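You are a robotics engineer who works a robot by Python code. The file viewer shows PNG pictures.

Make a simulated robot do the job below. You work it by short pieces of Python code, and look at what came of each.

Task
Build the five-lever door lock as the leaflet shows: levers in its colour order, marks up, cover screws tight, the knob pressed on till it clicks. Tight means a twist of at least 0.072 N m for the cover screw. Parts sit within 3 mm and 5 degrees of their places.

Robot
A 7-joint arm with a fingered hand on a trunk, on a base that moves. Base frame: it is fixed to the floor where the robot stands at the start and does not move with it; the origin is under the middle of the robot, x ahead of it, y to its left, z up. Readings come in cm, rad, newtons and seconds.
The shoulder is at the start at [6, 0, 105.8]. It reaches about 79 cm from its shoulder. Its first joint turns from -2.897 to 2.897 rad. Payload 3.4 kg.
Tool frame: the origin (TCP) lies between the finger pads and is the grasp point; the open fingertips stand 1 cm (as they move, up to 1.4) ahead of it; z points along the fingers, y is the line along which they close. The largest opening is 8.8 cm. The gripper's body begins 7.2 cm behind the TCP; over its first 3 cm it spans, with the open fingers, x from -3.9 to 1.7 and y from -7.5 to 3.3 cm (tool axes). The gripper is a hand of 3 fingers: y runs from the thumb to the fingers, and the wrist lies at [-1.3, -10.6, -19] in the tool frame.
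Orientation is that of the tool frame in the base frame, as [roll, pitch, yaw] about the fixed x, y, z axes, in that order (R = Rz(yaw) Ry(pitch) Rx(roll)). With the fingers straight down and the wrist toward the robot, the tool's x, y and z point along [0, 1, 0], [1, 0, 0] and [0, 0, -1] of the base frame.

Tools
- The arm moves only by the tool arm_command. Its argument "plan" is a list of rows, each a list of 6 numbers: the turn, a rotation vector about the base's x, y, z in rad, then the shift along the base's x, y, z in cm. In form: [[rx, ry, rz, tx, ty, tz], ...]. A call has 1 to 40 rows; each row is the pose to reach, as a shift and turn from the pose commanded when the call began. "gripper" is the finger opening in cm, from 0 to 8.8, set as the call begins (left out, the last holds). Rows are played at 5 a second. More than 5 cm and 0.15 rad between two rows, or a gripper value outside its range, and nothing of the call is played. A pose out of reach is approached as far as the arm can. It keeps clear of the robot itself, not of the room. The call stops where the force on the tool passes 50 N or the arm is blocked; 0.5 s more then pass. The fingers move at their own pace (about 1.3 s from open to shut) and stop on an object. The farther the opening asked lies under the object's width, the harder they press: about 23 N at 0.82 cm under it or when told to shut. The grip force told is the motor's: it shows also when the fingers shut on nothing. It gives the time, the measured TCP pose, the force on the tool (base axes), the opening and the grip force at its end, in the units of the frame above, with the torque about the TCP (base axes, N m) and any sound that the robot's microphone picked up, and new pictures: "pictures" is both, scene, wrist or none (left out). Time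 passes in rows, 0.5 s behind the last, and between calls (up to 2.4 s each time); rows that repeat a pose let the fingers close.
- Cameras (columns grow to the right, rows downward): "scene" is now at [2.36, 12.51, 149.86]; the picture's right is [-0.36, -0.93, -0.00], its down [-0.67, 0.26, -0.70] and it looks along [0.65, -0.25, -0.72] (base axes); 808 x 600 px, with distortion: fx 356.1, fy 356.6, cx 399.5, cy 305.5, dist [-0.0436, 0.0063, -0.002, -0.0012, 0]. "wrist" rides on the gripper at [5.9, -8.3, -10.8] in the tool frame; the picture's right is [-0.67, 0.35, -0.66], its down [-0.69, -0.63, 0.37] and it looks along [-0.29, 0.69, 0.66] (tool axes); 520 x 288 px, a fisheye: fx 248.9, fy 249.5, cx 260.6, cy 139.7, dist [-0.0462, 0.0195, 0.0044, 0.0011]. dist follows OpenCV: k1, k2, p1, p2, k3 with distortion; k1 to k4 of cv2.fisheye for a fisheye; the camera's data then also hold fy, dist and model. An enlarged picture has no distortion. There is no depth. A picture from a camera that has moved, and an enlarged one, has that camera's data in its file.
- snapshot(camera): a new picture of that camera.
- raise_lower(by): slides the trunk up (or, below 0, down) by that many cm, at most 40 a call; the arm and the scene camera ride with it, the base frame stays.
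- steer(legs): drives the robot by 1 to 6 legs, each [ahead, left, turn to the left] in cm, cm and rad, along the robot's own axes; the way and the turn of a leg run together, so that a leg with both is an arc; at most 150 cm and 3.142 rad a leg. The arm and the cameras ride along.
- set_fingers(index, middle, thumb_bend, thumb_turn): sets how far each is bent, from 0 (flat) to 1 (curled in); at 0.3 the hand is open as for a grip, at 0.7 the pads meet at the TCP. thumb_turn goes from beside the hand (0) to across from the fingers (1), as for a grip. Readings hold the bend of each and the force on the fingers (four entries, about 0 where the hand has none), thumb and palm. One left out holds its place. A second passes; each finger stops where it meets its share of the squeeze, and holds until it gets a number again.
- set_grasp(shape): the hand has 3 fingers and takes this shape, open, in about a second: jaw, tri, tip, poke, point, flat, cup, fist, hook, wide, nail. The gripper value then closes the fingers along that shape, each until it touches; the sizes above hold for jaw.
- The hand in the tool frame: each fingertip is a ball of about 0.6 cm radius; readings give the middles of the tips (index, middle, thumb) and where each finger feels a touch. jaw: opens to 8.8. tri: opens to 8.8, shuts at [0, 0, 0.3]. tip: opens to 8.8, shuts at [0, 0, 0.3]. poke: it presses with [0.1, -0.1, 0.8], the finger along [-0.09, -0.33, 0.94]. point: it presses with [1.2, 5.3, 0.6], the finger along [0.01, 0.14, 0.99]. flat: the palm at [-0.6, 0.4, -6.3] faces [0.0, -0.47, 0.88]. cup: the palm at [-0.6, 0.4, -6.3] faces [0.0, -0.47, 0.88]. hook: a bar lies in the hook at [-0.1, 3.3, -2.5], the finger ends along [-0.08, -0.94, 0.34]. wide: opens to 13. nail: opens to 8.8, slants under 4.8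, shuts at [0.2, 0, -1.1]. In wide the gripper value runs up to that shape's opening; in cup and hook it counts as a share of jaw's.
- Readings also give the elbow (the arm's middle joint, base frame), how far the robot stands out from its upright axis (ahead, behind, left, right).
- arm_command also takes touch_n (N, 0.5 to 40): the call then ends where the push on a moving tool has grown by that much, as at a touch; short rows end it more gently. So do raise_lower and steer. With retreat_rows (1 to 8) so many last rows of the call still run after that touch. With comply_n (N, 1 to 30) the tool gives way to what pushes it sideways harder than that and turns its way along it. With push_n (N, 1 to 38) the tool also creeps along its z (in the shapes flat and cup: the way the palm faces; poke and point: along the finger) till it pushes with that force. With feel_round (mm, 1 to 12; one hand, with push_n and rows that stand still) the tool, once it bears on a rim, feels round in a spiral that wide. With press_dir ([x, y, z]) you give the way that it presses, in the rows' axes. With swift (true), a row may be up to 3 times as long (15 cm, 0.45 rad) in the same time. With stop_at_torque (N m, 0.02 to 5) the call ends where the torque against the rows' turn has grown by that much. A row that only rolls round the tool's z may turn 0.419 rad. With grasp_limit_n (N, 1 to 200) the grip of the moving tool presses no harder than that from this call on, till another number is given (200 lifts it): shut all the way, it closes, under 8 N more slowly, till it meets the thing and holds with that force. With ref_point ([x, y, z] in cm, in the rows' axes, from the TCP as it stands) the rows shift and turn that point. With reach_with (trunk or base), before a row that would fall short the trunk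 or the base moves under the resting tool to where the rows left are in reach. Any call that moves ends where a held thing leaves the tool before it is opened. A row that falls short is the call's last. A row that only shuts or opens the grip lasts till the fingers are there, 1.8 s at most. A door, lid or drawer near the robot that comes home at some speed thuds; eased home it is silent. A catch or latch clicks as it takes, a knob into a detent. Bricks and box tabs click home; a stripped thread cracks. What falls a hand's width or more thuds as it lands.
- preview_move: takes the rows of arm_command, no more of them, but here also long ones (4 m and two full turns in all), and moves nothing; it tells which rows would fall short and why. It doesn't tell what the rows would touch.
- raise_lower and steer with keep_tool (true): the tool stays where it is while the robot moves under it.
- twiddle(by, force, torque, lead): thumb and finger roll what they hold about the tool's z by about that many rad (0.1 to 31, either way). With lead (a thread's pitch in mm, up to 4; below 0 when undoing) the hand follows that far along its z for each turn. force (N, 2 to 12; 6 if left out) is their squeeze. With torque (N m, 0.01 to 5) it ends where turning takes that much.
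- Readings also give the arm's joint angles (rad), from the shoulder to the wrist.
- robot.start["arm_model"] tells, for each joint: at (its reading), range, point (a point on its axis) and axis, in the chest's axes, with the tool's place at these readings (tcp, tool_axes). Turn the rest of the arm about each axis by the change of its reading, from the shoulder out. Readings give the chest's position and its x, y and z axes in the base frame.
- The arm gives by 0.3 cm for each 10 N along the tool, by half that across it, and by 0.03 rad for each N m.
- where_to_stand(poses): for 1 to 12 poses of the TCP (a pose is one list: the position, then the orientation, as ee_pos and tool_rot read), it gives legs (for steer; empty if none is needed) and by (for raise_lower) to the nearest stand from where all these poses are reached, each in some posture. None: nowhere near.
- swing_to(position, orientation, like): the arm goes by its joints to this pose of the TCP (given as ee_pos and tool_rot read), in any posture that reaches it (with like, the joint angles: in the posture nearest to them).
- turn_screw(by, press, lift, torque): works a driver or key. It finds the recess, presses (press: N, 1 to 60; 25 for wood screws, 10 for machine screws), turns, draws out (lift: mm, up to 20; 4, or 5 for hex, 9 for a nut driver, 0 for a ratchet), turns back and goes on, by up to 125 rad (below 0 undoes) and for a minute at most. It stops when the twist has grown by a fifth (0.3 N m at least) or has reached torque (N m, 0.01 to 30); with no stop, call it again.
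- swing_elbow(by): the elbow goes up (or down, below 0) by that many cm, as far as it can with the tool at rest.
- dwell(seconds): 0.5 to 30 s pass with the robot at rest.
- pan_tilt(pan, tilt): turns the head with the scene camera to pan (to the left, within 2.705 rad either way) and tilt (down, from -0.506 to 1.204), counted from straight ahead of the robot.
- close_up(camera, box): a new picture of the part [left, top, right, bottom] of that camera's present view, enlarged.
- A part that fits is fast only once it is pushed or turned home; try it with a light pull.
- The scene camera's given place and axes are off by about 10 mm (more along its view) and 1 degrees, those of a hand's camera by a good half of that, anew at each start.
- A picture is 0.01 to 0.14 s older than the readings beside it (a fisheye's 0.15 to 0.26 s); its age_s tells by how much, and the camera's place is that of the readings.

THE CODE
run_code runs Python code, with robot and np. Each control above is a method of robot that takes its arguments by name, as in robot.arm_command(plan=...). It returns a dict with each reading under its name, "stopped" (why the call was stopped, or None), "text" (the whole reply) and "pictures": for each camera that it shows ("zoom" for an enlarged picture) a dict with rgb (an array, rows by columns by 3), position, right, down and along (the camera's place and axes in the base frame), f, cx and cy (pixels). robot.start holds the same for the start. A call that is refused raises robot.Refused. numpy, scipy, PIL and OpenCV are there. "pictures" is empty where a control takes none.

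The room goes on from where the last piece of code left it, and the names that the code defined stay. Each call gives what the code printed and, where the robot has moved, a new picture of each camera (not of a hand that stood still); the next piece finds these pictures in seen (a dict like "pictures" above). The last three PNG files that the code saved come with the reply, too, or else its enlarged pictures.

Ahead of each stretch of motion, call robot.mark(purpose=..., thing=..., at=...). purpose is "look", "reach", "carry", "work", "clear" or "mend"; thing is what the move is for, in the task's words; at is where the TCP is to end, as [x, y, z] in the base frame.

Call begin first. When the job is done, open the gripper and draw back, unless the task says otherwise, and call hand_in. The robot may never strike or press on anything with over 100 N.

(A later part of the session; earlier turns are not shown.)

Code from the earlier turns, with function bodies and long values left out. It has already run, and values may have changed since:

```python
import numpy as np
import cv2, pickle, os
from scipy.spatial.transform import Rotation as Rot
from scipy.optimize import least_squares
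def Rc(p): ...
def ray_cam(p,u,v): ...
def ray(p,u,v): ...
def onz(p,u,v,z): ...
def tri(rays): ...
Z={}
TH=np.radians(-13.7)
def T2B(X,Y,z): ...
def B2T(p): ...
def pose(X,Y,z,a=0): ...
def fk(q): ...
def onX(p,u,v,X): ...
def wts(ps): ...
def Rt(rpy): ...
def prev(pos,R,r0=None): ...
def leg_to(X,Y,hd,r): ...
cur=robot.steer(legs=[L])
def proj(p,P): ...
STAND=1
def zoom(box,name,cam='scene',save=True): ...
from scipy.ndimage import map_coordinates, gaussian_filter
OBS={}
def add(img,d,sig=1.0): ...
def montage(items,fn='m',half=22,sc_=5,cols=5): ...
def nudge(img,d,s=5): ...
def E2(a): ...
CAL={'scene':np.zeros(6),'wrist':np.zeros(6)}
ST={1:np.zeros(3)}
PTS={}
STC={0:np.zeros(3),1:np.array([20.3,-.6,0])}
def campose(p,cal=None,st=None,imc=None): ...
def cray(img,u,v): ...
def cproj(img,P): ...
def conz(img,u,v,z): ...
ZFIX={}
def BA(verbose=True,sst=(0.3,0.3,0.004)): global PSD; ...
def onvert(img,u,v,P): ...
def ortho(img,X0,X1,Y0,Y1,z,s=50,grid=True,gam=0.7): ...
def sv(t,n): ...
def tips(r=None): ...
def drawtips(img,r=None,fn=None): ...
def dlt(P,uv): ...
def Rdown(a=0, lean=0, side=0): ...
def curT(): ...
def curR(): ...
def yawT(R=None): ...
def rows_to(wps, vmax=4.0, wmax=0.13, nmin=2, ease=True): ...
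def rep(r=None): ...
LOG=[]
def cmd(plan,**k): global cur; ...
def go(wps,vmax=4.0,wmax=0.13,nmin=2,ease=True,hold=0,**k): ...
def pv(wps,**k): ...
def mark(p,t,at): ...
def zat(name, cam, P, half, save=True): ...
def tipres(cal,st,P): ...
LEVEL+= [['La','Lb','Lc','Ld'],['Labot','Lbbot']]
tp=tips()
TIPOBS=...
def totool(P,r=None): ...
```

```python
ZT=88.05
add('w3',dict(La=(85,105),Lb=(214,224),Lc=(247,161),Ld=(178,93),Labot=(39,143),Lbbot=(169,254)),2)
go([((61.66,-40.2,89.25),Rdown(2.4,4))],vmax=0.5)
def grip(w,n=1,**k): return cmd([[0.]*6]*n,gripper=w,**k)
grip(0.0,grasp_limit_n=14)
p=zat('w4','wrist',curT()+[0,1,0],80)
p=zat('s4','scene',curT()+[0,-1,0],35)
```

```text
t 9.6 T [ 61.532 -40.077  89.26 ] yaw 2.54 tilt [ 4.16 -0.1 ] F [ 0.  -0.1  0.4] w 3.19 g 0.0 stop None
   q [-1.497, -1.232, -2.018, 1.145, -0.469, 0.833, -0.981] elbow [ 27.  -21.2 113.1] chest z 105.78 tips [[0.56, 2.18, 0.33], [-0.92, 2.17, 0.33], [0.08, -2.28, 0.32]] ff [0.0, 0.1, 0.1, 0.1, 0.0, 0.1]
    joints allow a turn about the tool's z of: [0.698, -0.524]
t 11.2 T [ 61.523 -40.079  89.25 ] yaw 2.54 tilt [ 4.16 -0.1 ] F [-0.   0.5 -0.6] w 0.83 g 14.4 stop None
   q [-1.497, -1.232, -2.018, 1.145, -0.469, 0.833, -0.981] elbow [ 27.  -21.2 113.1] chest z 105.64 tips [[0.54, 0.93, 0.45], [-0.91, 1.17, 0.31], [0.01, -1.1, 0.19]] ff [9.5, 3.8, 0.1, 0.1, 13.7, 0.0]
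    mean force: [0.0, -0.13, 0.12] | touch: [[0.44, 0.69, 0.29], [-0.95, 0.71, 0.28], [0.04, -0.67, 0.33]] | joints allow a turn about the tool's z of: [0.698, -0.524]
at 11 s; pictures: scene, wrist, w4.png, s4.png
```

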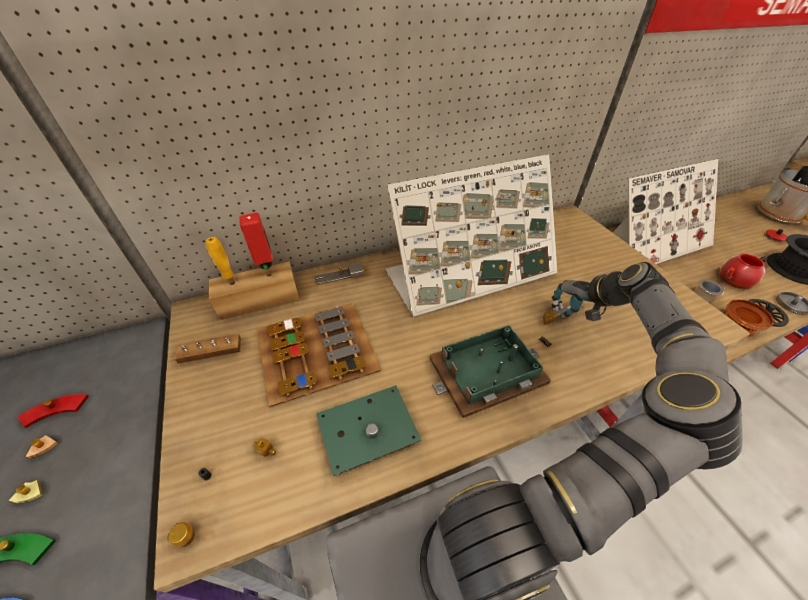

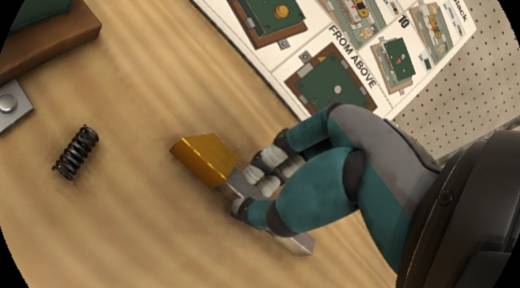

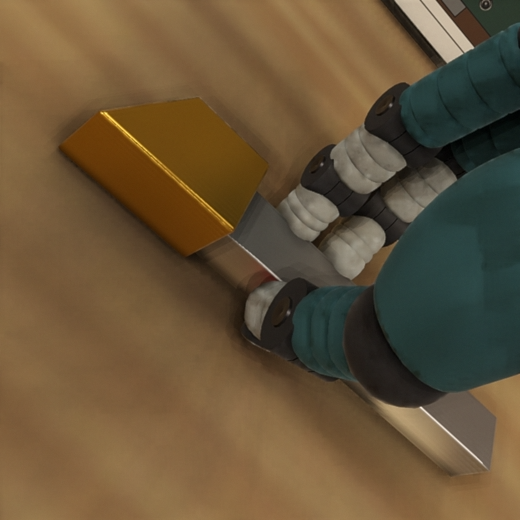

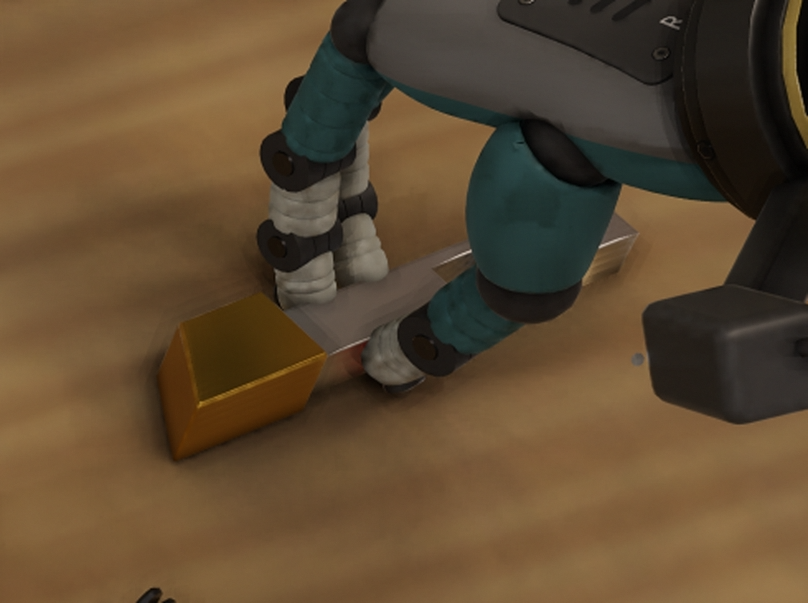

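```python
ZFIX['Labot']=(ZT,0.08);ZFIX['Lbbot']=(ZT,0.08)
BA(False)
Tp={k:B2T(v) for k,v in PTS.items()}
def caseyaw():
    a=Tp['bBL']+Tp['bBR']-Tp['bFL']-Tp['bFR'];b=Tp['bBL']+Tp['bFL']-Tp['bBR']-Tp['bFR']
    return np.degrees(np.arctan2(a[1],a[0])),np.degrees(np.arctan2(-b[0],b[1]))
print(caseyaw(),Tp['pinL'],Tp['piv'],Tp['bBL'])
mark('carry','latch',(57.4,-11.85,92))
go([((61.4,-39.5,94),None),((59.5,-30,98.5),None),((57.6,-16,98),Rdown(.5,4)),((57.4,-11.85,94.7),Rdown(0.2,4))],vmax=3.5)
p=zat('w5','wrist',curT()+[0,0,-1],95)
p=zat('s5','scene',curT()+[0,-2,-1.5],50)
```

```text
(np.float64(-0.10454942592654494), np.float64(0.008069902654618433)) [ 57.428 -15.326  91.886] [ 52.35  -16.474  93.464] [59.361 -8.797 92.862]
t 14.4 T [ 57.444 -11.821  94.75 ] yaw -0.04 tilt [4.21 0.28] F [ 0.2  0.4 -2.5] w 0.76 g 14.1 stop None
   q [-0.78, -0.531, -1.372, 2.414, -0.253, 0.262, -0.496] elbow [ 19.2  -7.2 128.5] chest z 105.68 tips [[0.54, 0.93, 0.45], [-0.91, 1.07, 0.19], [0.0, -1.12, 0.27]] ff [10.0, 4.4, 0.1, 0.0, 14.4, 0.0]
    touch: [[0.53, 0.72, 0.37], [-0.82, 0.68, 0.11], [0.03, -0.74, 0.27]] | joints allow a turn about the tool's z of: [0.349, -3.316]
at 14 s; pictures: scene, wrist, w5.png, s5.png
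```

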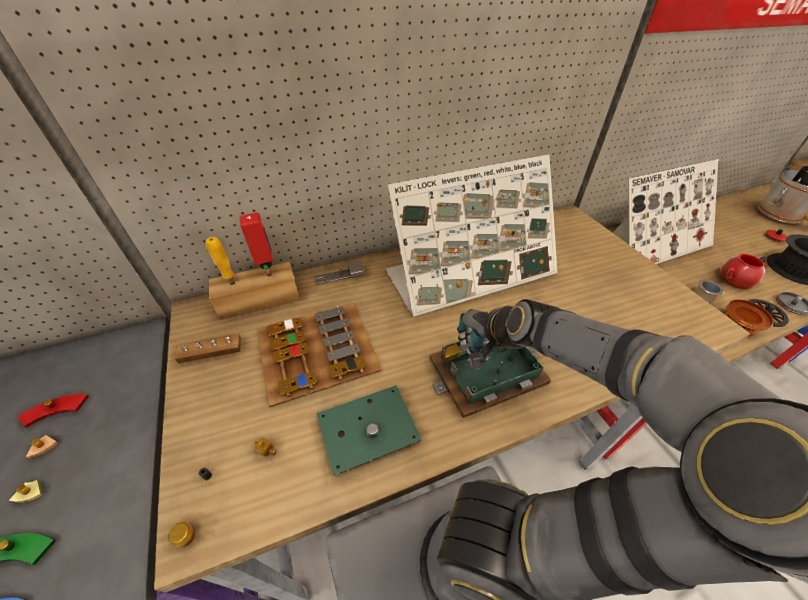

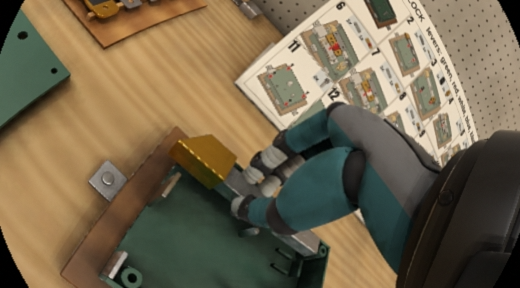

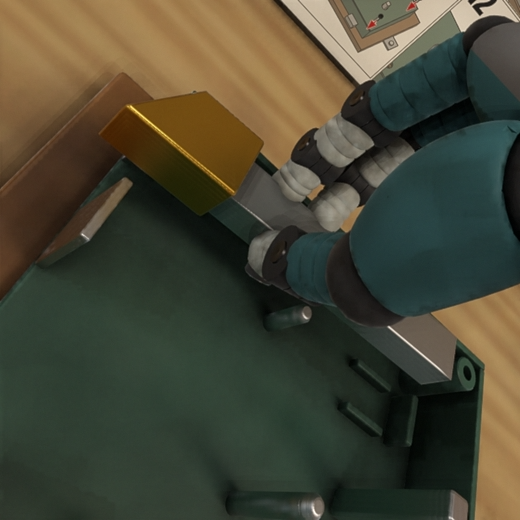

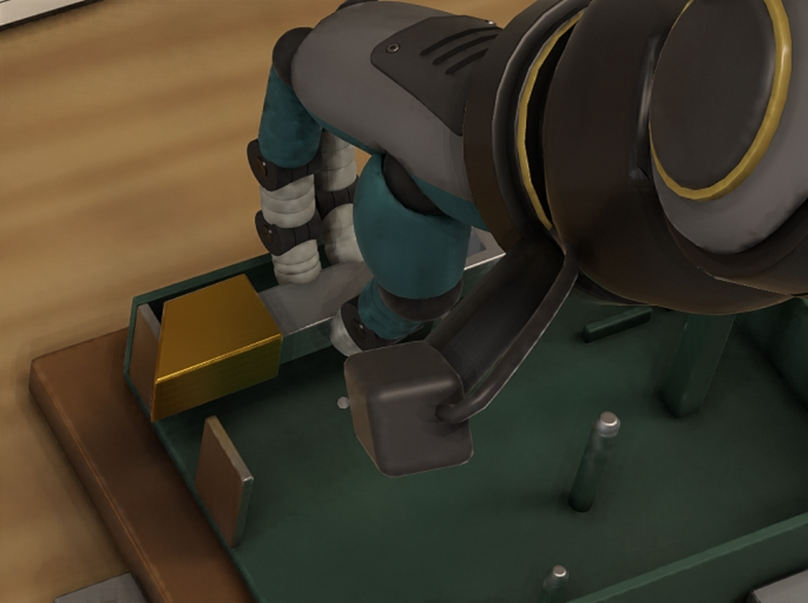

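```python
p=zoom([80,150,190,288],'w5a','wrist')
p=zoom([225,205,335,288],'w5b','wrist')
p=zoom([160,122,245,200],'w5c','wrist')
```

```text
at 14 s; pictures: w5a.png, w5b.png, w5c.png
```

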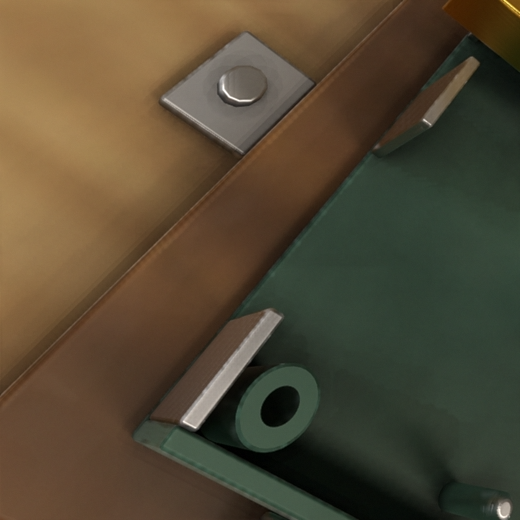

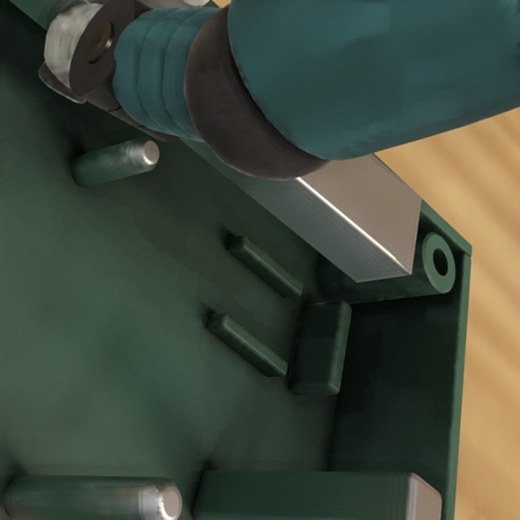

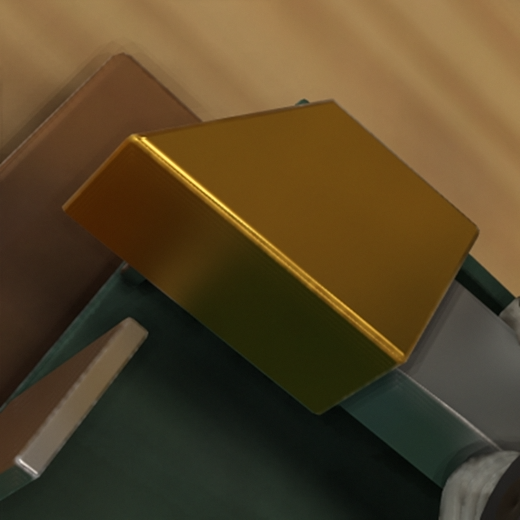

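```python
add('w5a',dict(tabL=(243,84),bFL=(280,406),small=(504,509)),1.5)
add('w5b',dict(pinL=(151,153),piv=(172,502),bBR=(440,262),cornerBR=(471,250)),1.5)
add('s1_latch',dict(LtF=(637,118),LtB=(598,81),LtFb=(621,150)),2);add('w3',dict(LtF=(471,471),LtB=(477,417),LtFb=(436,479)),2)
ZFIX['LtFb']=(ZT,0.08)
BA()
Tp={k:B2T(v) for k,v in PTS.items()}
for k in ('La','Lb','Lc','Ld','Labot','Lbbot','LtF','LtB','LtFb','Ls1','Ls2','Ls3','Ls4','pinL','piv','small','sq','bBL','bBR','bFL','bFR'): print(k,Tp[k],PSD[k])
def fitpose(model,obs,x0,prior=None):
    # model: name->xyz (own frame); obs: (img,name,u,v); pose in the bench frame: xyz + roll(X),pitch(Y),yaw deg
    def W(x,P): return T2B(*(Rot.from_euler('xyz',x[3:],degrees=True).apply(P)+x[:3]))
    def res(x):
        out=[]
        for img,k,u,v in obs:
            o,d=cray(img,u,v);q=W(x,np.array(model[k],float))-o;out+=list(np.cross(q,d)/0.02)
        if prior is not None: out+=list((x-x0)/np.array(prior))
        return np.array(out)
    r=least_squares(res,np.array(x0,float),loss='soft_l1');n=3*len(obs)
    sd=np.sqrt(np.diag(np.linalg.pinv(r.jac.T@r.jac)))
    print('pose',r.x,'sd',sd,'res(mm)',(np.linalg.norm(r.fun[:n].reshape(-1,3),axis=1)*.2).round(1))
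    return r.x
def place(x,P): return Rot.from_euler('xyz',x[3:],degrees=True).apply(P)+x[:3]
o=(Tp['Lb']+Tp['Lc'])/2;o[2]=ZT
tl=(Tp['LtF']+Tp['LtB'])/2;a=np.arctan2(-(o-tl)[0],(o-tl)[1]);print('latch yaw',np.degrees(a))
LM={k:(Tp[k]-o)@E2(a) for k in ('La','Lb','Lc','Ld','Labot','Lbbot','LtF','LtB','LtFb','Ls1','Ls2','Ls3','Ls4')}
for k in LM: print(k,LM[k])
ob=[('w5c','La',136,135),('w5c','Lb',403,361),('w5c','Lc',479,233),('w5c','Ld',332,100),('w5c','Labot',63,207),('w5c','Lbbot',320,415),('w5b','LtF',412,274),('w5b','LtB',421,198),('w5b','LtFb',357,283),
 ('s5','La',157,380),('s5','Lb',281,337),('s5','Lc',243,274),('s5','Ld',164,303),('s5','Labot',153,421),('s5','Lbbot',279,377)]
xl=fitpose(LM,ob,[57.4,-9.9,93.5,0,0,0])
```

```text
scene [ 0.314 -0.053  0.015] [ 0.193  0.128 -0.511] sd [0.084 0.077 0.08 ] [0.113 0.116 0.152]
wrist [ 0.328  0.016 -0.38 ] [ 0.31  -0.441 -0.919] sd [0.065 0.062 0.078] [0.054 0.053 0.123]
stands {1: array([0., 0., 0.]), 0: array([ 0.024,  0.043, -0.   ])}
rest errors max 0.032786066168455634 0.04107402208636409
s1_case rms 0.59 []
s1_cov rms 0.28 []
s1_drv rms 0.61 []
s1_foll rms 0.09 []
s1_latch rms 0.94 []
s1_rack rms 0.50 []
s_case rms 0.50 []
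s_cov rms 0.35 []
s_drv rms 0.42 []
w1_case rms 0.28 []
w1_cov rms 0.55 []
w1_latch rms 1.45 []
w1_rack rms 0.92 [('S2r', [-2.5, -0.1])]
w2_case rms 2.37 []
w2_head rms 2.89 []
w2_tab rms 1.81 []
w3 rms 1.45 []
w5a rms 0.45 []
w5b rms 1.44 []
w_case rms 0.63 []
w_cov rms 0.96 [('cknob', [0.8, -2.5])]
La [ 60.381 -34.661  89.679] [0.075 0.089 0.076]
Lb [ 60.543 -38.067  89.677] [0.076 0.091 0.077]
Lc [ 62.497 -37.961  89.684] [0.078 0.092 0.077]
Ld [ 62.402 -35.823  89.683] [0.077 0.091 0.077]
Labot [ 60.337 -34.647  88.027] [0.07  0.085 0.053]
Lbbot [ 60.522 -38.108  88.028] [0.07  0.083 0.054]
LtF [ 61.164 -47.091  89.138] [0.177 0.419 0.328]
LtB [ 62.461 -46.908  89.299] [0.156 0.321 0.25 ]
LtFb [ 61.131 -47.081  88.055] [0.081 0.134 0.079]
Ls1 [ 61.824 -42.048  89.447] [0.128 0.258 0.267]
Ls2 [ 61.253 -42.201  89.26 ] [0.125 0.257 0.267]
Ls3 [ 61.317 -43.921  89.323] [0.128 0.276 0.279]
Ls4 [ 61.909 -43.82   89.438] [0.13  0.277 0.279]
pinL [ 57.313 -15.281  91.818] [0.085 0.104 0.103]
piv [ 52.267 -16.462  93.383] [0.078 0.1   0.092]
small [ 49.582 -13.652  92.178] [0.079 0.098 0.095]
sq [ 53.884 -20.435  94.583] [0.086 0.105 0.107]
bBL [59.209 -8.723 92.815] [0.087 0.099 0.085]
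bBR [ 59.259 -22.531  92.822] [0.076 0.097 0.082]
bFL [49.218 -8.742 92.809] [0.081 0.095 0.085]
bFR [ 49.276 -22.579  92.816] [0.078 0.098 0.085]
latch yaw 1.8628094337778482
La [-1.03   3.388  1.629]
Lb [-0.978 -0.021  1.627]
Lc [0.978 0.021 1.634]
Ld [0.953 2.162 1.633]
Labot [-1.073  3.404 -0.023]
Lbbot [-1.001 -0.061 -0.022]
LtF [-0.651 -9.06   1.088]
LtB [ 0.651 -8.92   1.249]
LtFb [-0.684 -9.049  0.005]
Ls1 [ 0.173 -4.042  1.397]
Ls2 [-0.403 -4.175  1.21 ]
Ls3 [-0.395 -5.897  1.273]
Ls4 [ 0.2   -5.816  1.388]
pose [57.384 -9.762 93.401 -3.658 -1.076 -0.647] sd [0.031 0.019 0.042 0.247 0.677 0.154] res(mm) [0.5 0.3 0.7 0.6 0.4 0.  0.7 0.1 0.3 0.1 1.3 0.7 0.8 0.3 1.5]
at 14 s; pictures: none, as the robot has not moved
```

```python
Q={k:B2T(conz('s1_latch',*OBS[('s1_latch',k)][:2],ZT+h)) for k,h in dict(Ls1=1.2,Ls2=1.2,Ls3=1.2,Ls4=1.2,LtF=1.2,LtB=1.2,LtFb=0,La=1.6,Lb=1.6,Lc=1.6,Ld=1.6,Labot=0,Lbbot=0).items()}
o=(Q['Lb']+Q['Lc'])/2;o[2]=ZT;tl=(Q['LtF']+Q['LtB'])/2;a=np.arctan2(-(o-tl)[0],(o-tl)[1]);print(np.degrees(a))
LM={k:(Q[k]-o)@E2(a) for k in Q}
for k in LM: print(k,LM[k])
xl=fitpose(LM,ob,xl)
def toolfor(x,xt):
    # tool pose (bench xyz, R in base) that takes the held part from pose x to pose xt
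    A=Rot.from_euler('xyz',xt[3:],degrees=True).as_matrix()@Rot.from_euler('xyz',x[3:],degrees=True).as_matrix().T
    return np.array(xt[:3])+A@(curT()-x[:3]), E2(TH)@A@E2(-TH)@curR()
print(caseyaw())
slot_end=(LM['Ls3'][1]+LM['Ls4'][1])/2;print('slot end',slot_end)
xt=np.array([Tp['pinL'][0]-0.02,Tp['pinL'][1]-0.45-slot_end,92.1,0,0,0.2]);print(xt,toolfor(xl,xt)[0])
```

```text
1.602005280344695
Ls1 [ 0.284 -4.185  1.2  ]
Ls2 [-0.405 -4.138  1.2  ]
Ls3 [-0.346 -5.925  1.2  ]
Ls4 [ 0.321 -5.958  1.2  ]
LtF [-0.702 -8.889  1.2  ]
LtB [ 0.702 -8.943  1.2  ]
LtFb [-0.685 -8.964  0.   ]
La [-1.066  3.411  1.6  ]
Lb [-0.978  0.011  1.6  ]
Lc [ 0.978 -0.011  1.6  ]
Ld [0.922 2.177 1.6  ]
Labot [-1.108  3.49   0.   ]
Lbbot [-1.054  0.051  0.   ]
pose [57.391 -9.813 93.4   -3.788  0.009 -0.945] sd [0.037 0.025 0.051 0.255 0.718 0.17 ] res(mm) [0.5 0.3 0.3 0.8 0.5 0.5 0.5 0.1 0.2 0.1 1.5 1.2 0.9 0.2 1.1]
(np.float64(0.19271549663245868), np.float64(0.22343748349328593))
slot end -5.941183462213315
[57.293 -9.79  92.1    0.     0.     0.2  ] [ 57.387 -11.882  93.314]
at 14 s; pictures: none, as the robot has not moved
```

```python
def inhand(x):
    # part pose -> (origin, axes) in the tool frame
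    Rb=E2(TH)@Rot.from_euler('xyz',x[3:],degrees=True).as_matrix()
    return totool(T2B(*x[:3])),curR().T@Rb
def partpose(h):
    o=B2T(np.array(cur['ee_pos'])+curR()@h[0]);return np.r_[o,Rot.from_matrix(E2(-TH)@curR()@h[1]).as_euler('xyz',degrees=True)]
def tgt(h,xt,z=None):
    xt=np.array(xt,float)
    if z is not None: xt[2]=z
    R=E2(TH)@Rot.from_euler('xyz',xt[3:],degrees=True).as_matrix()@h[1].T
    return B2T(T2B(*xt[:3])-R@h[0]),R
hL=inhand(xl)
go([tgt(hL,xt,93.3),tgt(hL,xt,92.9)],vmax=0.5,wmax=0.04)
print(partpose(hL),xt)
p=zoom([160,122,245,200],'w6c','wrist');p=zoom([225,205,335,288],'w6b','wrist')
```

```text
t 15.9 T [ 57.409 -11.933  93.95 ] yaw 1.11 tilt [3.91 3.96] F [ 1.   0.1 -0.6] w 0.76 g 14.3 stop None
   q [-0.86, -0.599, -1.475, 2.379, -0.255, 0.307, -0.532] elbow [ 19.1  -9.2 127.7] chest z 105.68 tips [[0.54, 0.93, 0.45], [-0.91, 1.07, 0.19], [0.0, -1.12, 0.27]] ff [10.0, 4.4, 0.0, 0.0, 14.4, 0.1]
    touch: [[0.45, 0.7, 0.43], [-0.87, 0.76, 0.22], [-0.06, -0.64, 0.37]] | joints allow a turn about the tool's z of: [0.349, -3.316]
[57.309 -9.845 92.729 -0.183  0.294  0.218] [57.293 -9.79  92.1    0.     0.     0.2  ]
at 16 s; pictures: scene, wrist, w6c.png, w6b.png
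```

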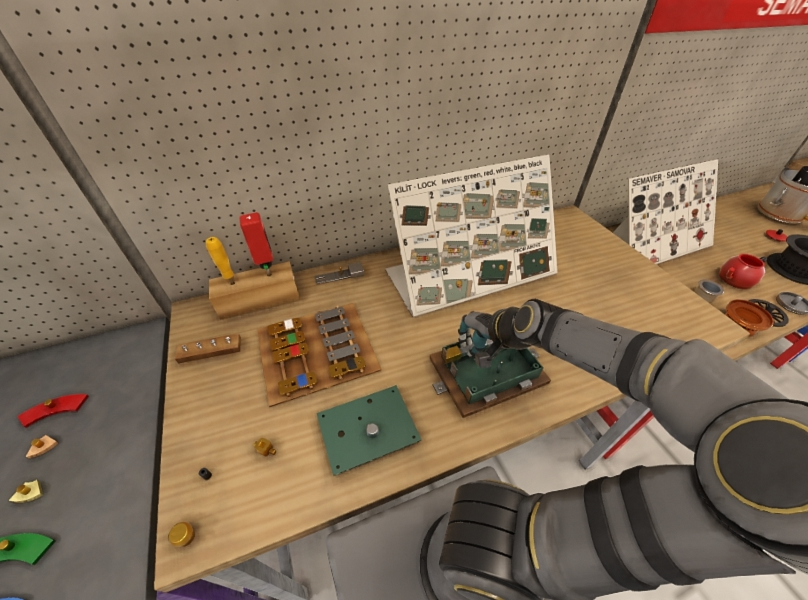

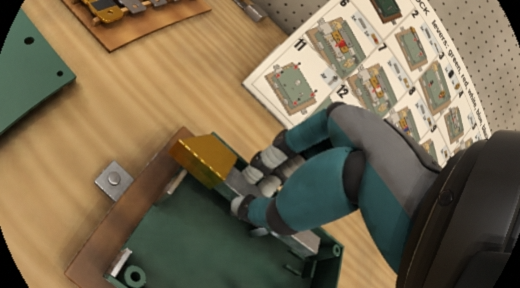

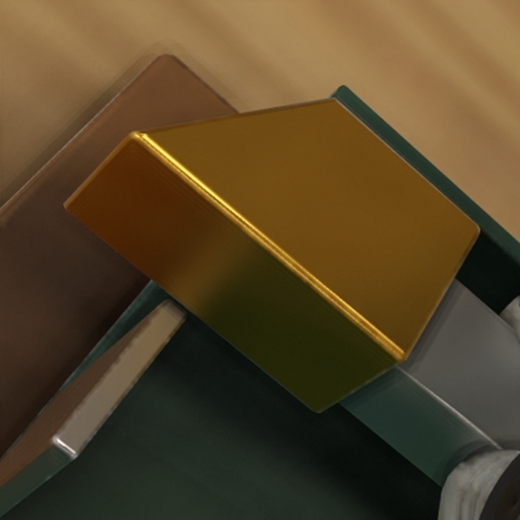

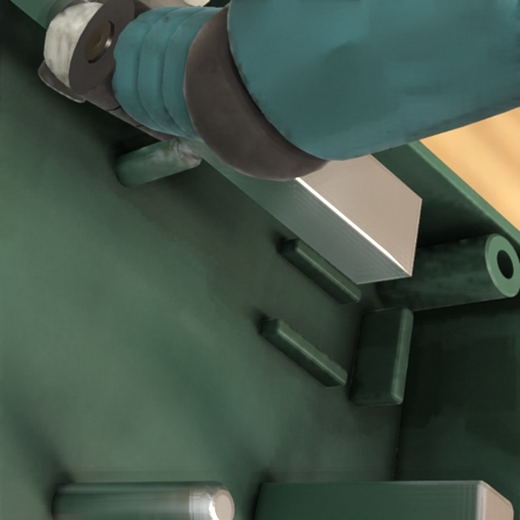

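```python
def down(dz,step=0.35,dx=0,dy=0,**k):
    n=max(1,int(np.ceil(abs(dz)/step)));d=T2B(dx,dy,0)
    return cmd([[0.,0.,0.,float(d[0]*min(1,(i+1)/2 if n>1 else 1)),float(d[1]*min(1,(i+1)/2 if n>1 else 1)),float(-dz*(i+1)/n)] for i in range(n)],**k)
down(2.95,dy=0.03,touch_n=2.5)
print(partpose(hL))
p=zat('w7','wrist',curT()+[0,0,-1],95)
p=zat('s7','scene',curT()+[0,-2,0],50)
```

```text
t 17.2 T [ 57.383 -11.95   93.47 ] yaw 0.93 tilt [3.75 4.06] F [-0.2 -1.1  0.1] w 0.66 g 14.0 stop stopped in row 4: the force on the tool changed by as much as was asked; the commanded pose now lies on the row's line, as far along as the tool got
   q [-0.88, -0.6, -1.503, 2.384, -0.26, 0.29, -0.539] elbow [ 19.3  -8.9 127.4] chest z 105.68 tips [[0.61, 0.87, 0.41], [-1.01, 1.15, 0.27], [0.0, -1.12, 0.27]] ff [10.4, 4.1, 0.0, 0.0, 13.9, 0.1]
    touch: [[0.69, 0.63, 0.36], [-1.02, 0.73, 0.29], [-0.01, -0.82, 0.3]] | joints allow a turn about the tool's z of: [0.349, -3.316] | stopped in row 4: the force on the tool changed by as much as was asked; the commanded pose now lies on the row's line, as far along as the tool got
[57.284 -9.859 92.254 -0.071  0.468  0.059]
at 17 s; pictures: scene, wrist, w7.png, s7.png
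```

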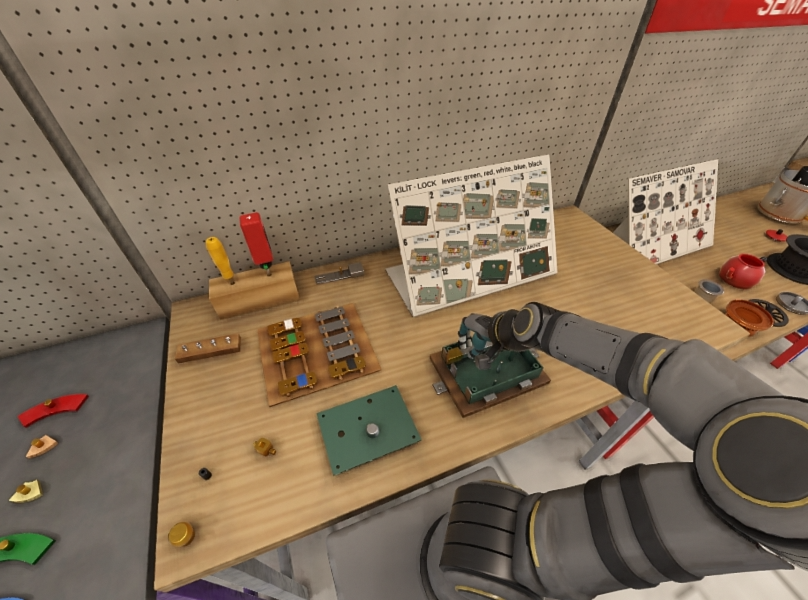

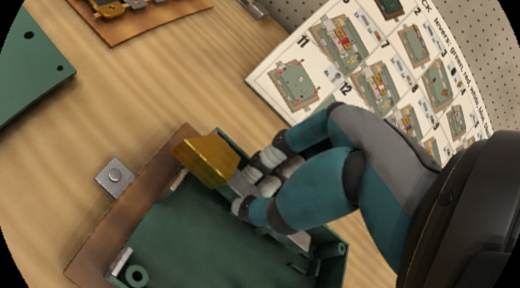

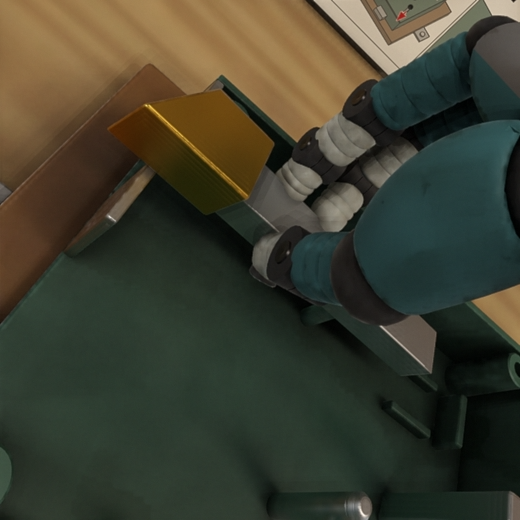

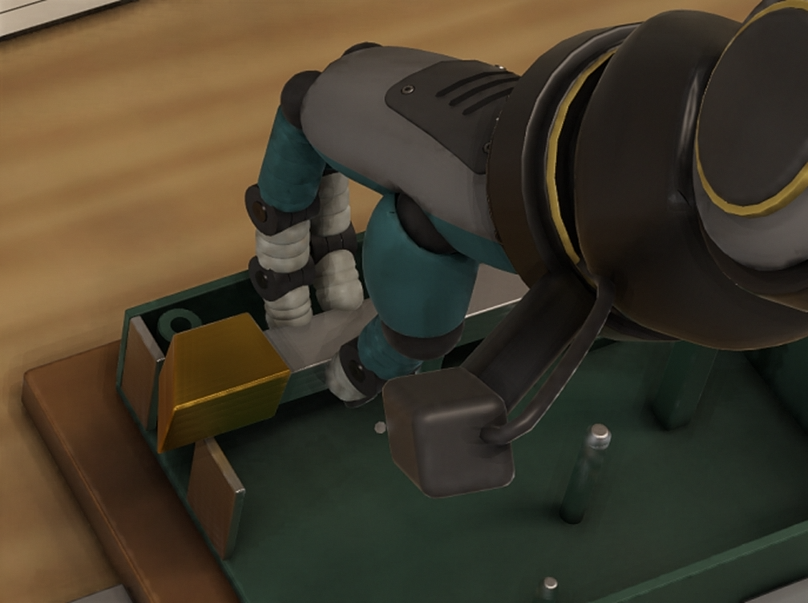

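```python
p=zoom([160,122,245,200],'w7c','wrist');p=zoom([225,205,335,288],'w7b','wrist');p=zoom([434,336,474,372],'s7c')
```

```text
at 17 s; pictures: w7c.png, w7b.png, s7c.png
```

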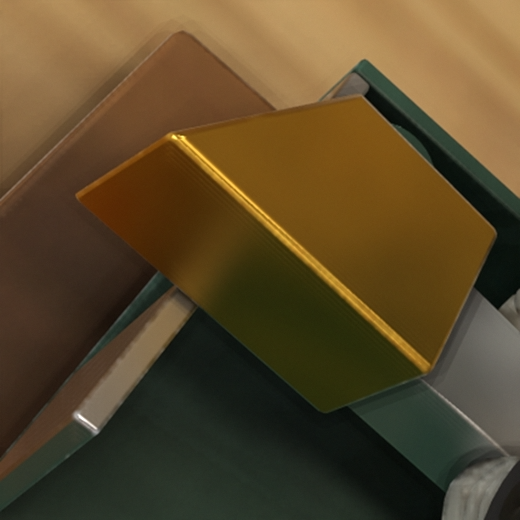

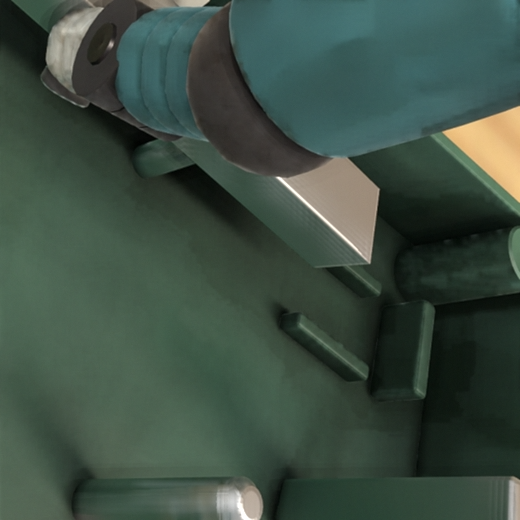

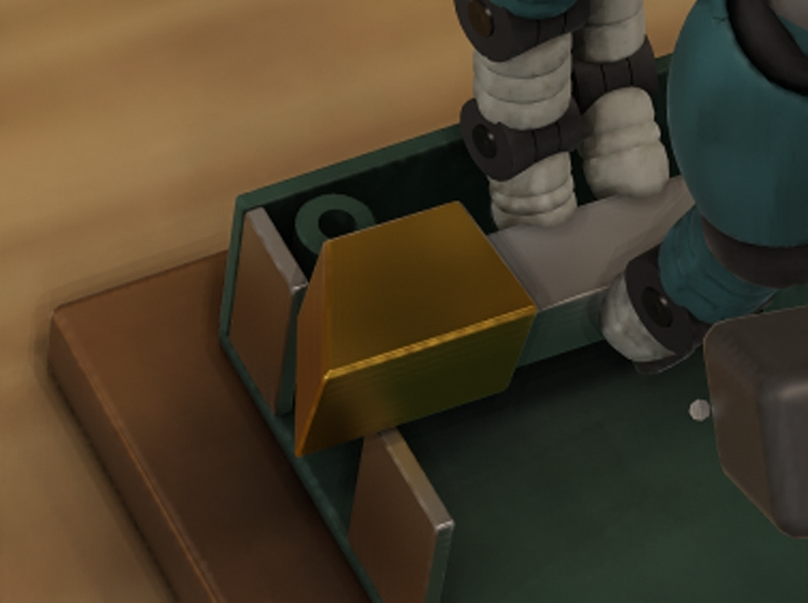

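```python
ob=[('w7c','La',176,134),('w7c','Lb',430,374),('w7c','Lc',497,234),('w7c','Ld',362,96),('w7c','Labot',76,196),('w7c','Lbbot',326,413),('w7b','LtF',369,263),('w7b','LtB',380,189),('w7b','LtFb',313,267),
 ('s7c','La',328,373),('s7c','Lb',534,307),('s7c','Lc',459,202),('s7c','Ld',328,241),('s7c','Labot',299,457),('s7c','Lbbot',509,387)]
xl=fitpose(LM,ob,xl)
for k,a,b in [('La',(176,134),(328,373)),('Lb',(430,374),(534,307)),('Lc',(497,234),(459,202)),('Ld',(362,96),(328,241)),('Labot',(76,196),(299,457)),('Lbbot',(326,413),(509,387))]:
    x,e=tri([cray('w7c',*a),cray('s7c',*b)]);print(k,B2T(x),np.round(e,2),place(xl,LM[k]))
ZW=92.82
print('mid plate back end (w5c)',B2T(conz('w5c',130,318,ZW)),B2T(conz('w5c',148,333,ZW)))
print('mid plate front end',B2T(conz('w5c',16,460,ZW)),B2T(conz('w5c',36,476,ZW)),B2T(conz('s7c',437,529,ZW)),B2T(conz('s7c',453,523,ZW)))
print('back plate front end',B2T(conz('s7c',292,289,ZW)),B2T(conz('s7c',307,284,ZW)),'boss',B2T(conz('s7c',336,224,ZW)),Tp['bBL'])
print('s1: mid back',B2T(conz('s1_case',169,262,ZW)),B2T(conz('s1_case',177,260,ZW)),'back front',B2T(conz('s1_case',138,209,ZW)),B2T(conz('s1_case',146,206,ZW)))
print('w7b piv',B2T(conz('w7b',251,503,Tp['piv'][2])),Tp['piv'])
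```

```text
pose [57.08  -9.761 92.724  8.122 -0.552  3.851] sd [0.042 0.026 0.067 0.288 0.812 0.206] res(mm) [1.9 0.9 1.2 1.7 1.4 1.  0.1 0.1 0.3 0.4 1.3 1.4 0.7 1.  1.2]
La [55.768 -6.66  94.939] [0.11 0.11] [55.785 -6.689 94.779]
Lb [56.055 -9.987 94.359] [0.11 0.11] [ 56.104 -10.042  94.3  ]
Lc [57.726 -9.722 94.734] [0.1 0.1] [58.056 -9.933 94.315]
Ld [57.74  -7.715 94.853] [0.11 0.11] [57.852 -7.775 94.624]
Labot [55.788 -6.408 93.165] [0.12 0.12] [55.738 -6.388 93.206]
Lbbot [56.01  -9.766 92.735] [0.11 0.11] [56.025 -9.781 92.721]
mid plate back end (w5c) [56.125 -7.644 92.82 ] [56.127 -7.89  92.82 ]
mid plate front end [54.202 -7.643 92.82 ] [54.2   -7.885 92.82 ] [54.157 -7.685 92.82 ] [54.164 -7.927 92.82 ]
back plate front end [58.39  -7.676 92.82 ] [58.391 -7.907 92.82 ] boss [59.171 -8.753 92.82 ] [59.209 -8.723 92.815]
s1: mid back [56.105 -7.639 92.82 ] [56.08  -7.921 92.82 ] back front [58.417 -7.665 92.82 ] [58.43  -7.972 92.82 ]
w7b piv [ 52.392 -16.717  93.383] [ 52.267 -16.462  93.383]
at 17 s; pictures: none, as the robot has not moved
```

```python
p=zoom([80,150,190,288],'w7a','wrist')
p=zoom([290,215,370,288],'w7d','wrist')
p=zoom([0,10,100,100],'w7e','wrist')
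for img,ks in (('w6b',['piv','bBR']),('w7b',['piv']),('w7a',['tabL','bFL','small']),('w7d',['bBR','cornerBR','piv']),('w7e',['cBR','ckey'])):
    for k in ks: print(img,k,cproj(img,PTS[k])[0].round(1),Z[img]['f'])
for r in LOG[-4:]:
    q=np.array(r['joint angles']);t,R,_=fk(q);C=np.array(r['chest axes']).T
    print(B2T(np.array(r['ee_pos'])),B2T(np.array(r['chest position'])+C@t),Rot.from_matrix(C@R@Rt(r['tool_rot']).T).as_rotvec()*57.3,r['chest position'],r['robot x, y, heading'])
for i in ('w5b','w6b','w7b'):
    p=Z[i];print(i,(np.array(p['position'])-p['ee'])@p['Rt'],np.array(p['along'])@p['Rt'],np.array(p['right'])@p['Rt'])
```

```text
w6b piv [208.4 510.2] 984.5
w6b bBR [496.4 266.9] 984.5
w7b piv [235. 504.] 984.5
w7a tabL [262.8  73.5] 604.3
w7a bFL [290.  394.1] 604.3
w7a small [531.6 513. ] 604.3
w7d bBR [281.8 209.3] 1181.7
w7d cornerBR [321.3 193.6] 1181.7
w7d piv [-57.7 504.6] 1181.7
w7e cBR [267.3 465.2] 266.4
w7e ckey [151.3 384.5] 266.4
[ 61.523 -40.079  89.25 ] [ 61.666 -40.114  89.066] [ 0.178 -0.019 -0.117] [20.31, -0.69, 105.64] [20.35, -0.57, -0.244]
[ 57.444 -11.821  94.75 ] [ 57.441 -11.686  94.635] [ 0.032  0.028 -0.065] [20.17, -0.5, 105.68] [20.35, -0.57, -0.244]
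[ 57.409 -11.933  93.95 ] [ 57.389 -11.81   93.988] [ 0.014  0.158 -0.146] [20.17, -0.5, 105.68] [20.35, -0.57, -0.244]
[ 57.383 -11.95   93.47 ] [ 57.354 -11.852  93.445] [-0.216  0.061  0.082] [20.17, -0.51, 105.68] [20.35, -0.57, -0.244]
w5b [  5.925  -8.262 -10.657] [-0.287  0.694  0.661] [-0.67   0.348 -0.656]
w6b [  5.995  -8.18  -10.872] [-0.287  0.693  0.662] [-0.669  0.349 -0.656]
w7b [  5.951  -8.246 -10.781] [-0.287  0.695  0.659] [-0.668  0.348 -0.658]
at 17 s; pictures: w7a.png, w7d.png, w7e.png
```

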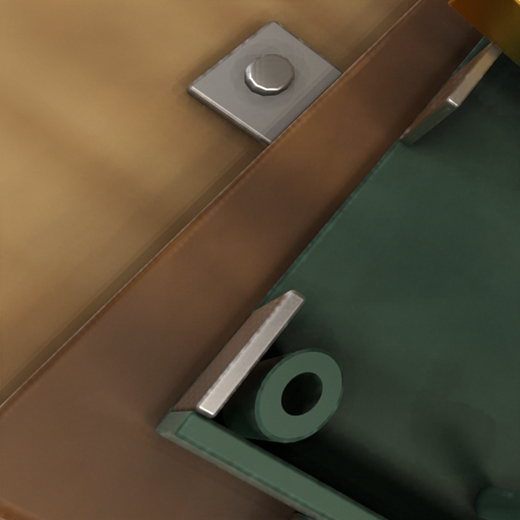

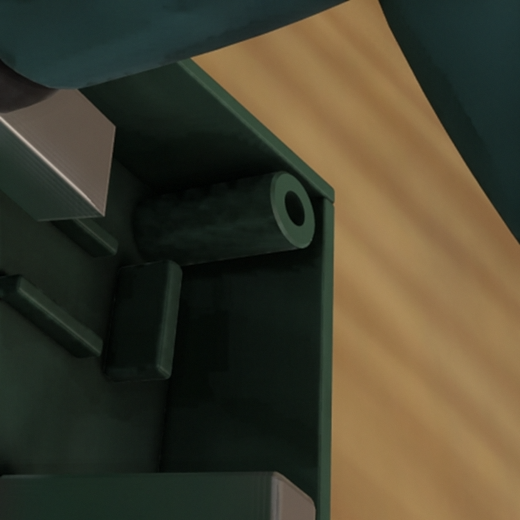

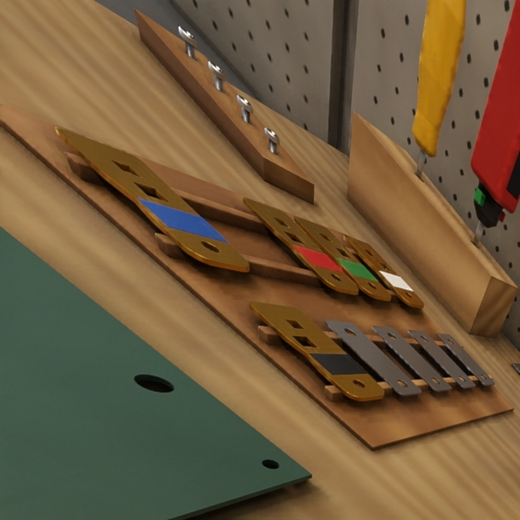

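```python
from scipy.sparse import lil_matrix
def gk(p): return (p['cam'],tuple(np.round(p['position'],2)),tuple(np.round(p['along'],3)))
GC={}
_campose=campose
def campose0(p,cal=None,st=None):
    c=(cal or CAL)[p['cam']]; R0=p.get('R0')
    if R0 is None: R0=p['R0']=Rc(p)
    R=R0@Rot.from_rotvec(c[:3]).as_matrix(); o=np.array(p['position'])+R0@c[3:]
    s=(st or ST).get(p['stand'],np.zeros(3))
    if np.any(s):
        E=E2(s[2]); c0=STC[p['stand']]; o=c0+E@(o-c0)+[s[0],s[1],0]; R=E@R
    return o,R
def campose(p,cal=None,st=None,gc=None):
    o,R=campose0(p,cal,st); g=(GC if gc is None else gc).get(gk(p))
    if g is not None: o=o+g[3:];R=Rot.from_rotvec(g[:3]).as_matrix()@R
    return o,R
seenk=set();rel=[]
for i,p in Z.items():
    if p['cam']=='wrist' and 'ee' in p and gk(p) not in seenk:
        seenk.add(gk(p));rel.append(np.r_[(np.array(p['position'])-p['ee'])@p['Rt'],Rot.from_matrix(p['Rt'].T@Rc(p)).as_rotvec()])
rel=np.array(rel);print(rel,rel.mean(0),rel.std(0))
for i,p in Z.items():
    if p['cam']=='scene' and p['stand']==1 and gk(p) not in seenk: seenk.add(gk(p));print(i,p['position'],np.round(p['along']*1e3,1),np.round(p['right']*1e3,1))
# does the scene camera really move? same box as in the survey
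p=zoom([255,298,385,408],'tmp',save=False)
a=cv2.cvtColor(Z['s1_rack']['rgb'],cv2.COLOR_RGB2GRAY).astype(np.float32);b=cv2.cvtColor(p['rgb'],cv2.COLOR_RGB2GRAY).astype(np.float32)
print(cv2.phaseCorrelate(a,b,cv2.createHanningWindow(a.shape[::-1],cv2.CV_32F)))
def findcircle(img,P,r,search=0.35,s=80,show=None):
    # P in base frame; circle lies level at P's height
    h=r+search+0.15;n=int(h*s);g=(np.arange(-n,n+1))/s;A,B=np.meshgrid(g,g)
    W=np.c_[P[0]+A.ravel(),P[1]+B.ravel(),np.full(A.size,P[2])]
    o,R=campose(Z[img])
    if ((P-o)@R)[2]<1: return None
    uv=cproj(img,W).reshape(*A.shape,2).astype(np.float32);H_,W_=Z[img]['rgb'].shape[:2];c=uv[n,n]
    m=np.abs(uv[n,n+int(r*s)]-c).max()+np.abs(uv[n+int(r*s),n]-c).max()
    if not(m*.5<c[0]<W_-m*.5 and m*.5<c[1]<H_-m*.5): return None
    t=cv2.remap(Z[img]['rgb'],uv[...,0],uv[...,1],cv2.INTER_CUBIC,borderMode=cv2.BORDER_REPLICATE)
    f=gaussian_filter(np.log(t.astype(float)+12),(1.3,1.3,0));gy,gx=np.gradient(f,axis=(0,1))
    ang=np.linspace(0,2*np.pi,48,endpoint=False);k=int(search*s);cc=np.arange(-k,k+1);CX,CY=np.meshgrid(cc,cc);best=None
    for rr in (r*.88,r*.94,r,r*1.06,r*1.12):
        S=0
        for a in ang:
            d=np.sqrt(((gx*np.cos(a)+gy*np.sin(a))**2).sum(2));d=d/(d+0.06)
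            S=S+map_coordinates(d,[n+CY+rr*s*np.sin(a),n+CX+rr*s*np.cos(a)],order=1)
        S=S/len(ang);j=np.unravel_index(S.argmax(),S.shape)
        if best is None or S[j]>best[0]: best=(S[j],j,rr,S)
    sc_,j,rr,S=best;x=[float(cc[j[1]]),float(cc[j[0]])]
    if 0<j[0]<2*k and 0<j[1]<2*k:
        x[0]+=.5*(S[j[0],j[1]-1]-S[j[0],j[1]+1])/(S[j[0],j[1]-1]-2*S[j]+S[j[0],j[1]+1]);x[1]+=.5*(S[j[0]-1,j[1]]-S[j[0]+1,j[1]])/(S[j[0]-1,j[1]]-2*S[j]+S[j[0]+1,j[1]])
    Q=P+np.array([x[0],x[1],0])/s
    if show is not None:
        t=np.ascontiguousarray((255*(t/255.)**.7).astype(np.uint8));cv2.circle(t,(int((n+x[0])*16),int((n+x[1])*16)),int(rr*s*16),(255,0,0),1,cv2.LINE_AA,4);show.append(cv2.resize(t,(130,130)))
    return cproj(img,Q)[0],sc_,rr,Q
def tiles(T,fn,cols=6):
    T=list(T)
    while len(T)%cols: T.append(np.zeros_like(T[0]))
    sv(np.vstack([np.hstack(T[i:i+cols]) for i in range(0,len(T),cols)]),fn)
RAD=dict(bBL=.24,bBR=.24,bFL=.24,bFR=.24,tabL=.42,tabR=.42,pinL=.19,piv=.19,small=.14,cBR=.26,cBL=.26,cFL=.26,cFR=.26,ckey=.44,cpiv=.32,cbig=.6)
T=[]
for img in ('w7a','w7b','w7d','w7e','w6b','w5a','w5b','s1_case','s1_cov'):
    for k,r in RAD.items():
        f=findcircle(img,PTS[k],r,show=T)
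        if f: print(len(T)-1,img,k,f[0].round(1),'%.2f r%.2f'%f[1:3],OBS.get((img,k),()))
tiles(T,'m1')
```

```text
[[  6.077  -8.225 -10.843  -0.727   0.82    2.285]
 [  5.781  -8.259 -10.811  -0.723   0.818   2.282]
 [  6.066  -8.277 -10.597  -0.726   0.819   2.281]
 [  5.843  -8.224 -10.734  -0.726   0.821   2.284]
 [  5.925  -8.262 -10.657  -0.727   0.816   2.284]
 [  5.995  -8.18  -10.872  -0.727   0.814   2.283]
 [  5.951  -8.246 -10.781  -0.729   0.818   2.281]] [  5.948  -8.239 -10.756  -0.726   0.818   2.283] [0.101 0.03  0.093 0.002 0.002 0.001]
s1_case [ 25.67  10.92 149.86] [ 569.5 -401.3 -717.4] [-576.3 -817.3   -0.2]
s2_hand [ 25.67  10.85 149.86] [ 569.5 -400.9 -717.6] [-576.1 -817.4   -0.6]
s4 [ 25.66  10.84 149.86] [ 569.5 -400.8 -717.6] [-576.1 -817.4   -0.7]
s5 [ 25.67  10.93 149.86] [ 569.5 -401.3 -717.4] [-576.1 -817.4   -0.1]
s7 [ 25.66  10.92 149.85] [ 569.5 -401.2 -717.4] [-576.1 -817.4   -0.2]
((0.026243711525751223, 0.17345340736835624), 0.9231404605516975)
0 w7a bFL [301.7 393.2] 0.90 r0.27 ()
1 w7a tabL [270.5  71.6] 0.63 r0.47 ()
2 w7b pinL [193.5 128.5] 0.40 r0.19 ()
3 w7b piv [252.4 501.8] 0.68 r0.18 ()
4 w7d bBR [293.9 208. ] 0.87 r0.27 ()
5 w7e cBR [270.3 463.8] 0.86 r0.28 ()
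6 w7e ckey [154.1 383. ] 0.84 r0.47 ()
7 w6b bBR [504.8 263.9] 0.89 r0.25 ()
8 w6b pinL [184.9 156.7] 0.52 r0.21 ()
9 w5a bFL [280.1 405.7] 0.90 r0.25 (280.0, 406.0, 1.5)
10 w5a tabL [243.8  83.1] 0.64 r0.47 (243.0, 84.0, 1.5)
11 w5a small [503.5 509.1] 0.81 r0.14 (504.0, 509.0, 1.5)
12 w5b bBR [440.1 261.5] 0.89 r0.25 (440.0, 262.0, 1.5)
13 w5b pinL [150.3 152.4] 0.79 r0.21 (151.0, 153.0, 1.5)
14 w5b piv [172.5 500.9] 0.70 r0.18 (172.0, 502.0, 1.5)
15 s1_case bBL [156.8 182.6] 0.89 r0.25 (157.0, 182.4, 1.0)
16 s1_case bBR [503.1  67.4] 0.88 r0.25 (503.0, 67.4, 1.0)
17 s1_case bFL [305.5 423. ] 0.91 r0.25 (305.4, 423.2, 1.0)
18 s1_case bFR [677.  284.7] 0.90 r0.25 (677.0, 284.4, 1.0)
19 s1_case tabL [ 98.4 408.3] 0.68 r0.47 (98.0, 408.2, 1.0)
20 s1_case tabR [659.1 205.3] 0.53 r0.42 (658.8, 206.2, 1.0)
21 s1_case pinL [349.2 185.6] 0.75 r0.21 (349.0, 184.8, 1.0)
22 s1_case piv [469.1 261.3] 0.75 r0.21 (469.2, 260.8, 1.0)
23 s1_case small [432.3 374.4] 0.82 r0.16 (432.2, 374.0, 1.0)
24 s1_cov cBR [540.7  64.8] 0.86 r0.29 (541.0, 65.0, 1.0)
25 s1_cov cBL [127.4 214.2] 0.87 r0.29 (128.0, 214.0, 1.0)
26 s1_cov cFL [212.5 522.8] 0.85 r0.29 (213.0, 523.0, 1.0)
27 s1_cov cFR [663.8 340. ] 0.84 r0.29 (664.0, 340.0, 1.0)
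28 s1_cov ckey [402.5 125.1] 0.80 r0.49 (403.0, 125.0, 1.0)
29 s1_cov cpiv [344.4 227.9] 0.86 r0.36 (345.0, 228.0, 1.0)
30 s1_cov cbig [232.9 322. ] 0.80 r0.64 (233.0, 322.0, 1.0)
at 17 s; pictures: m1.png
```

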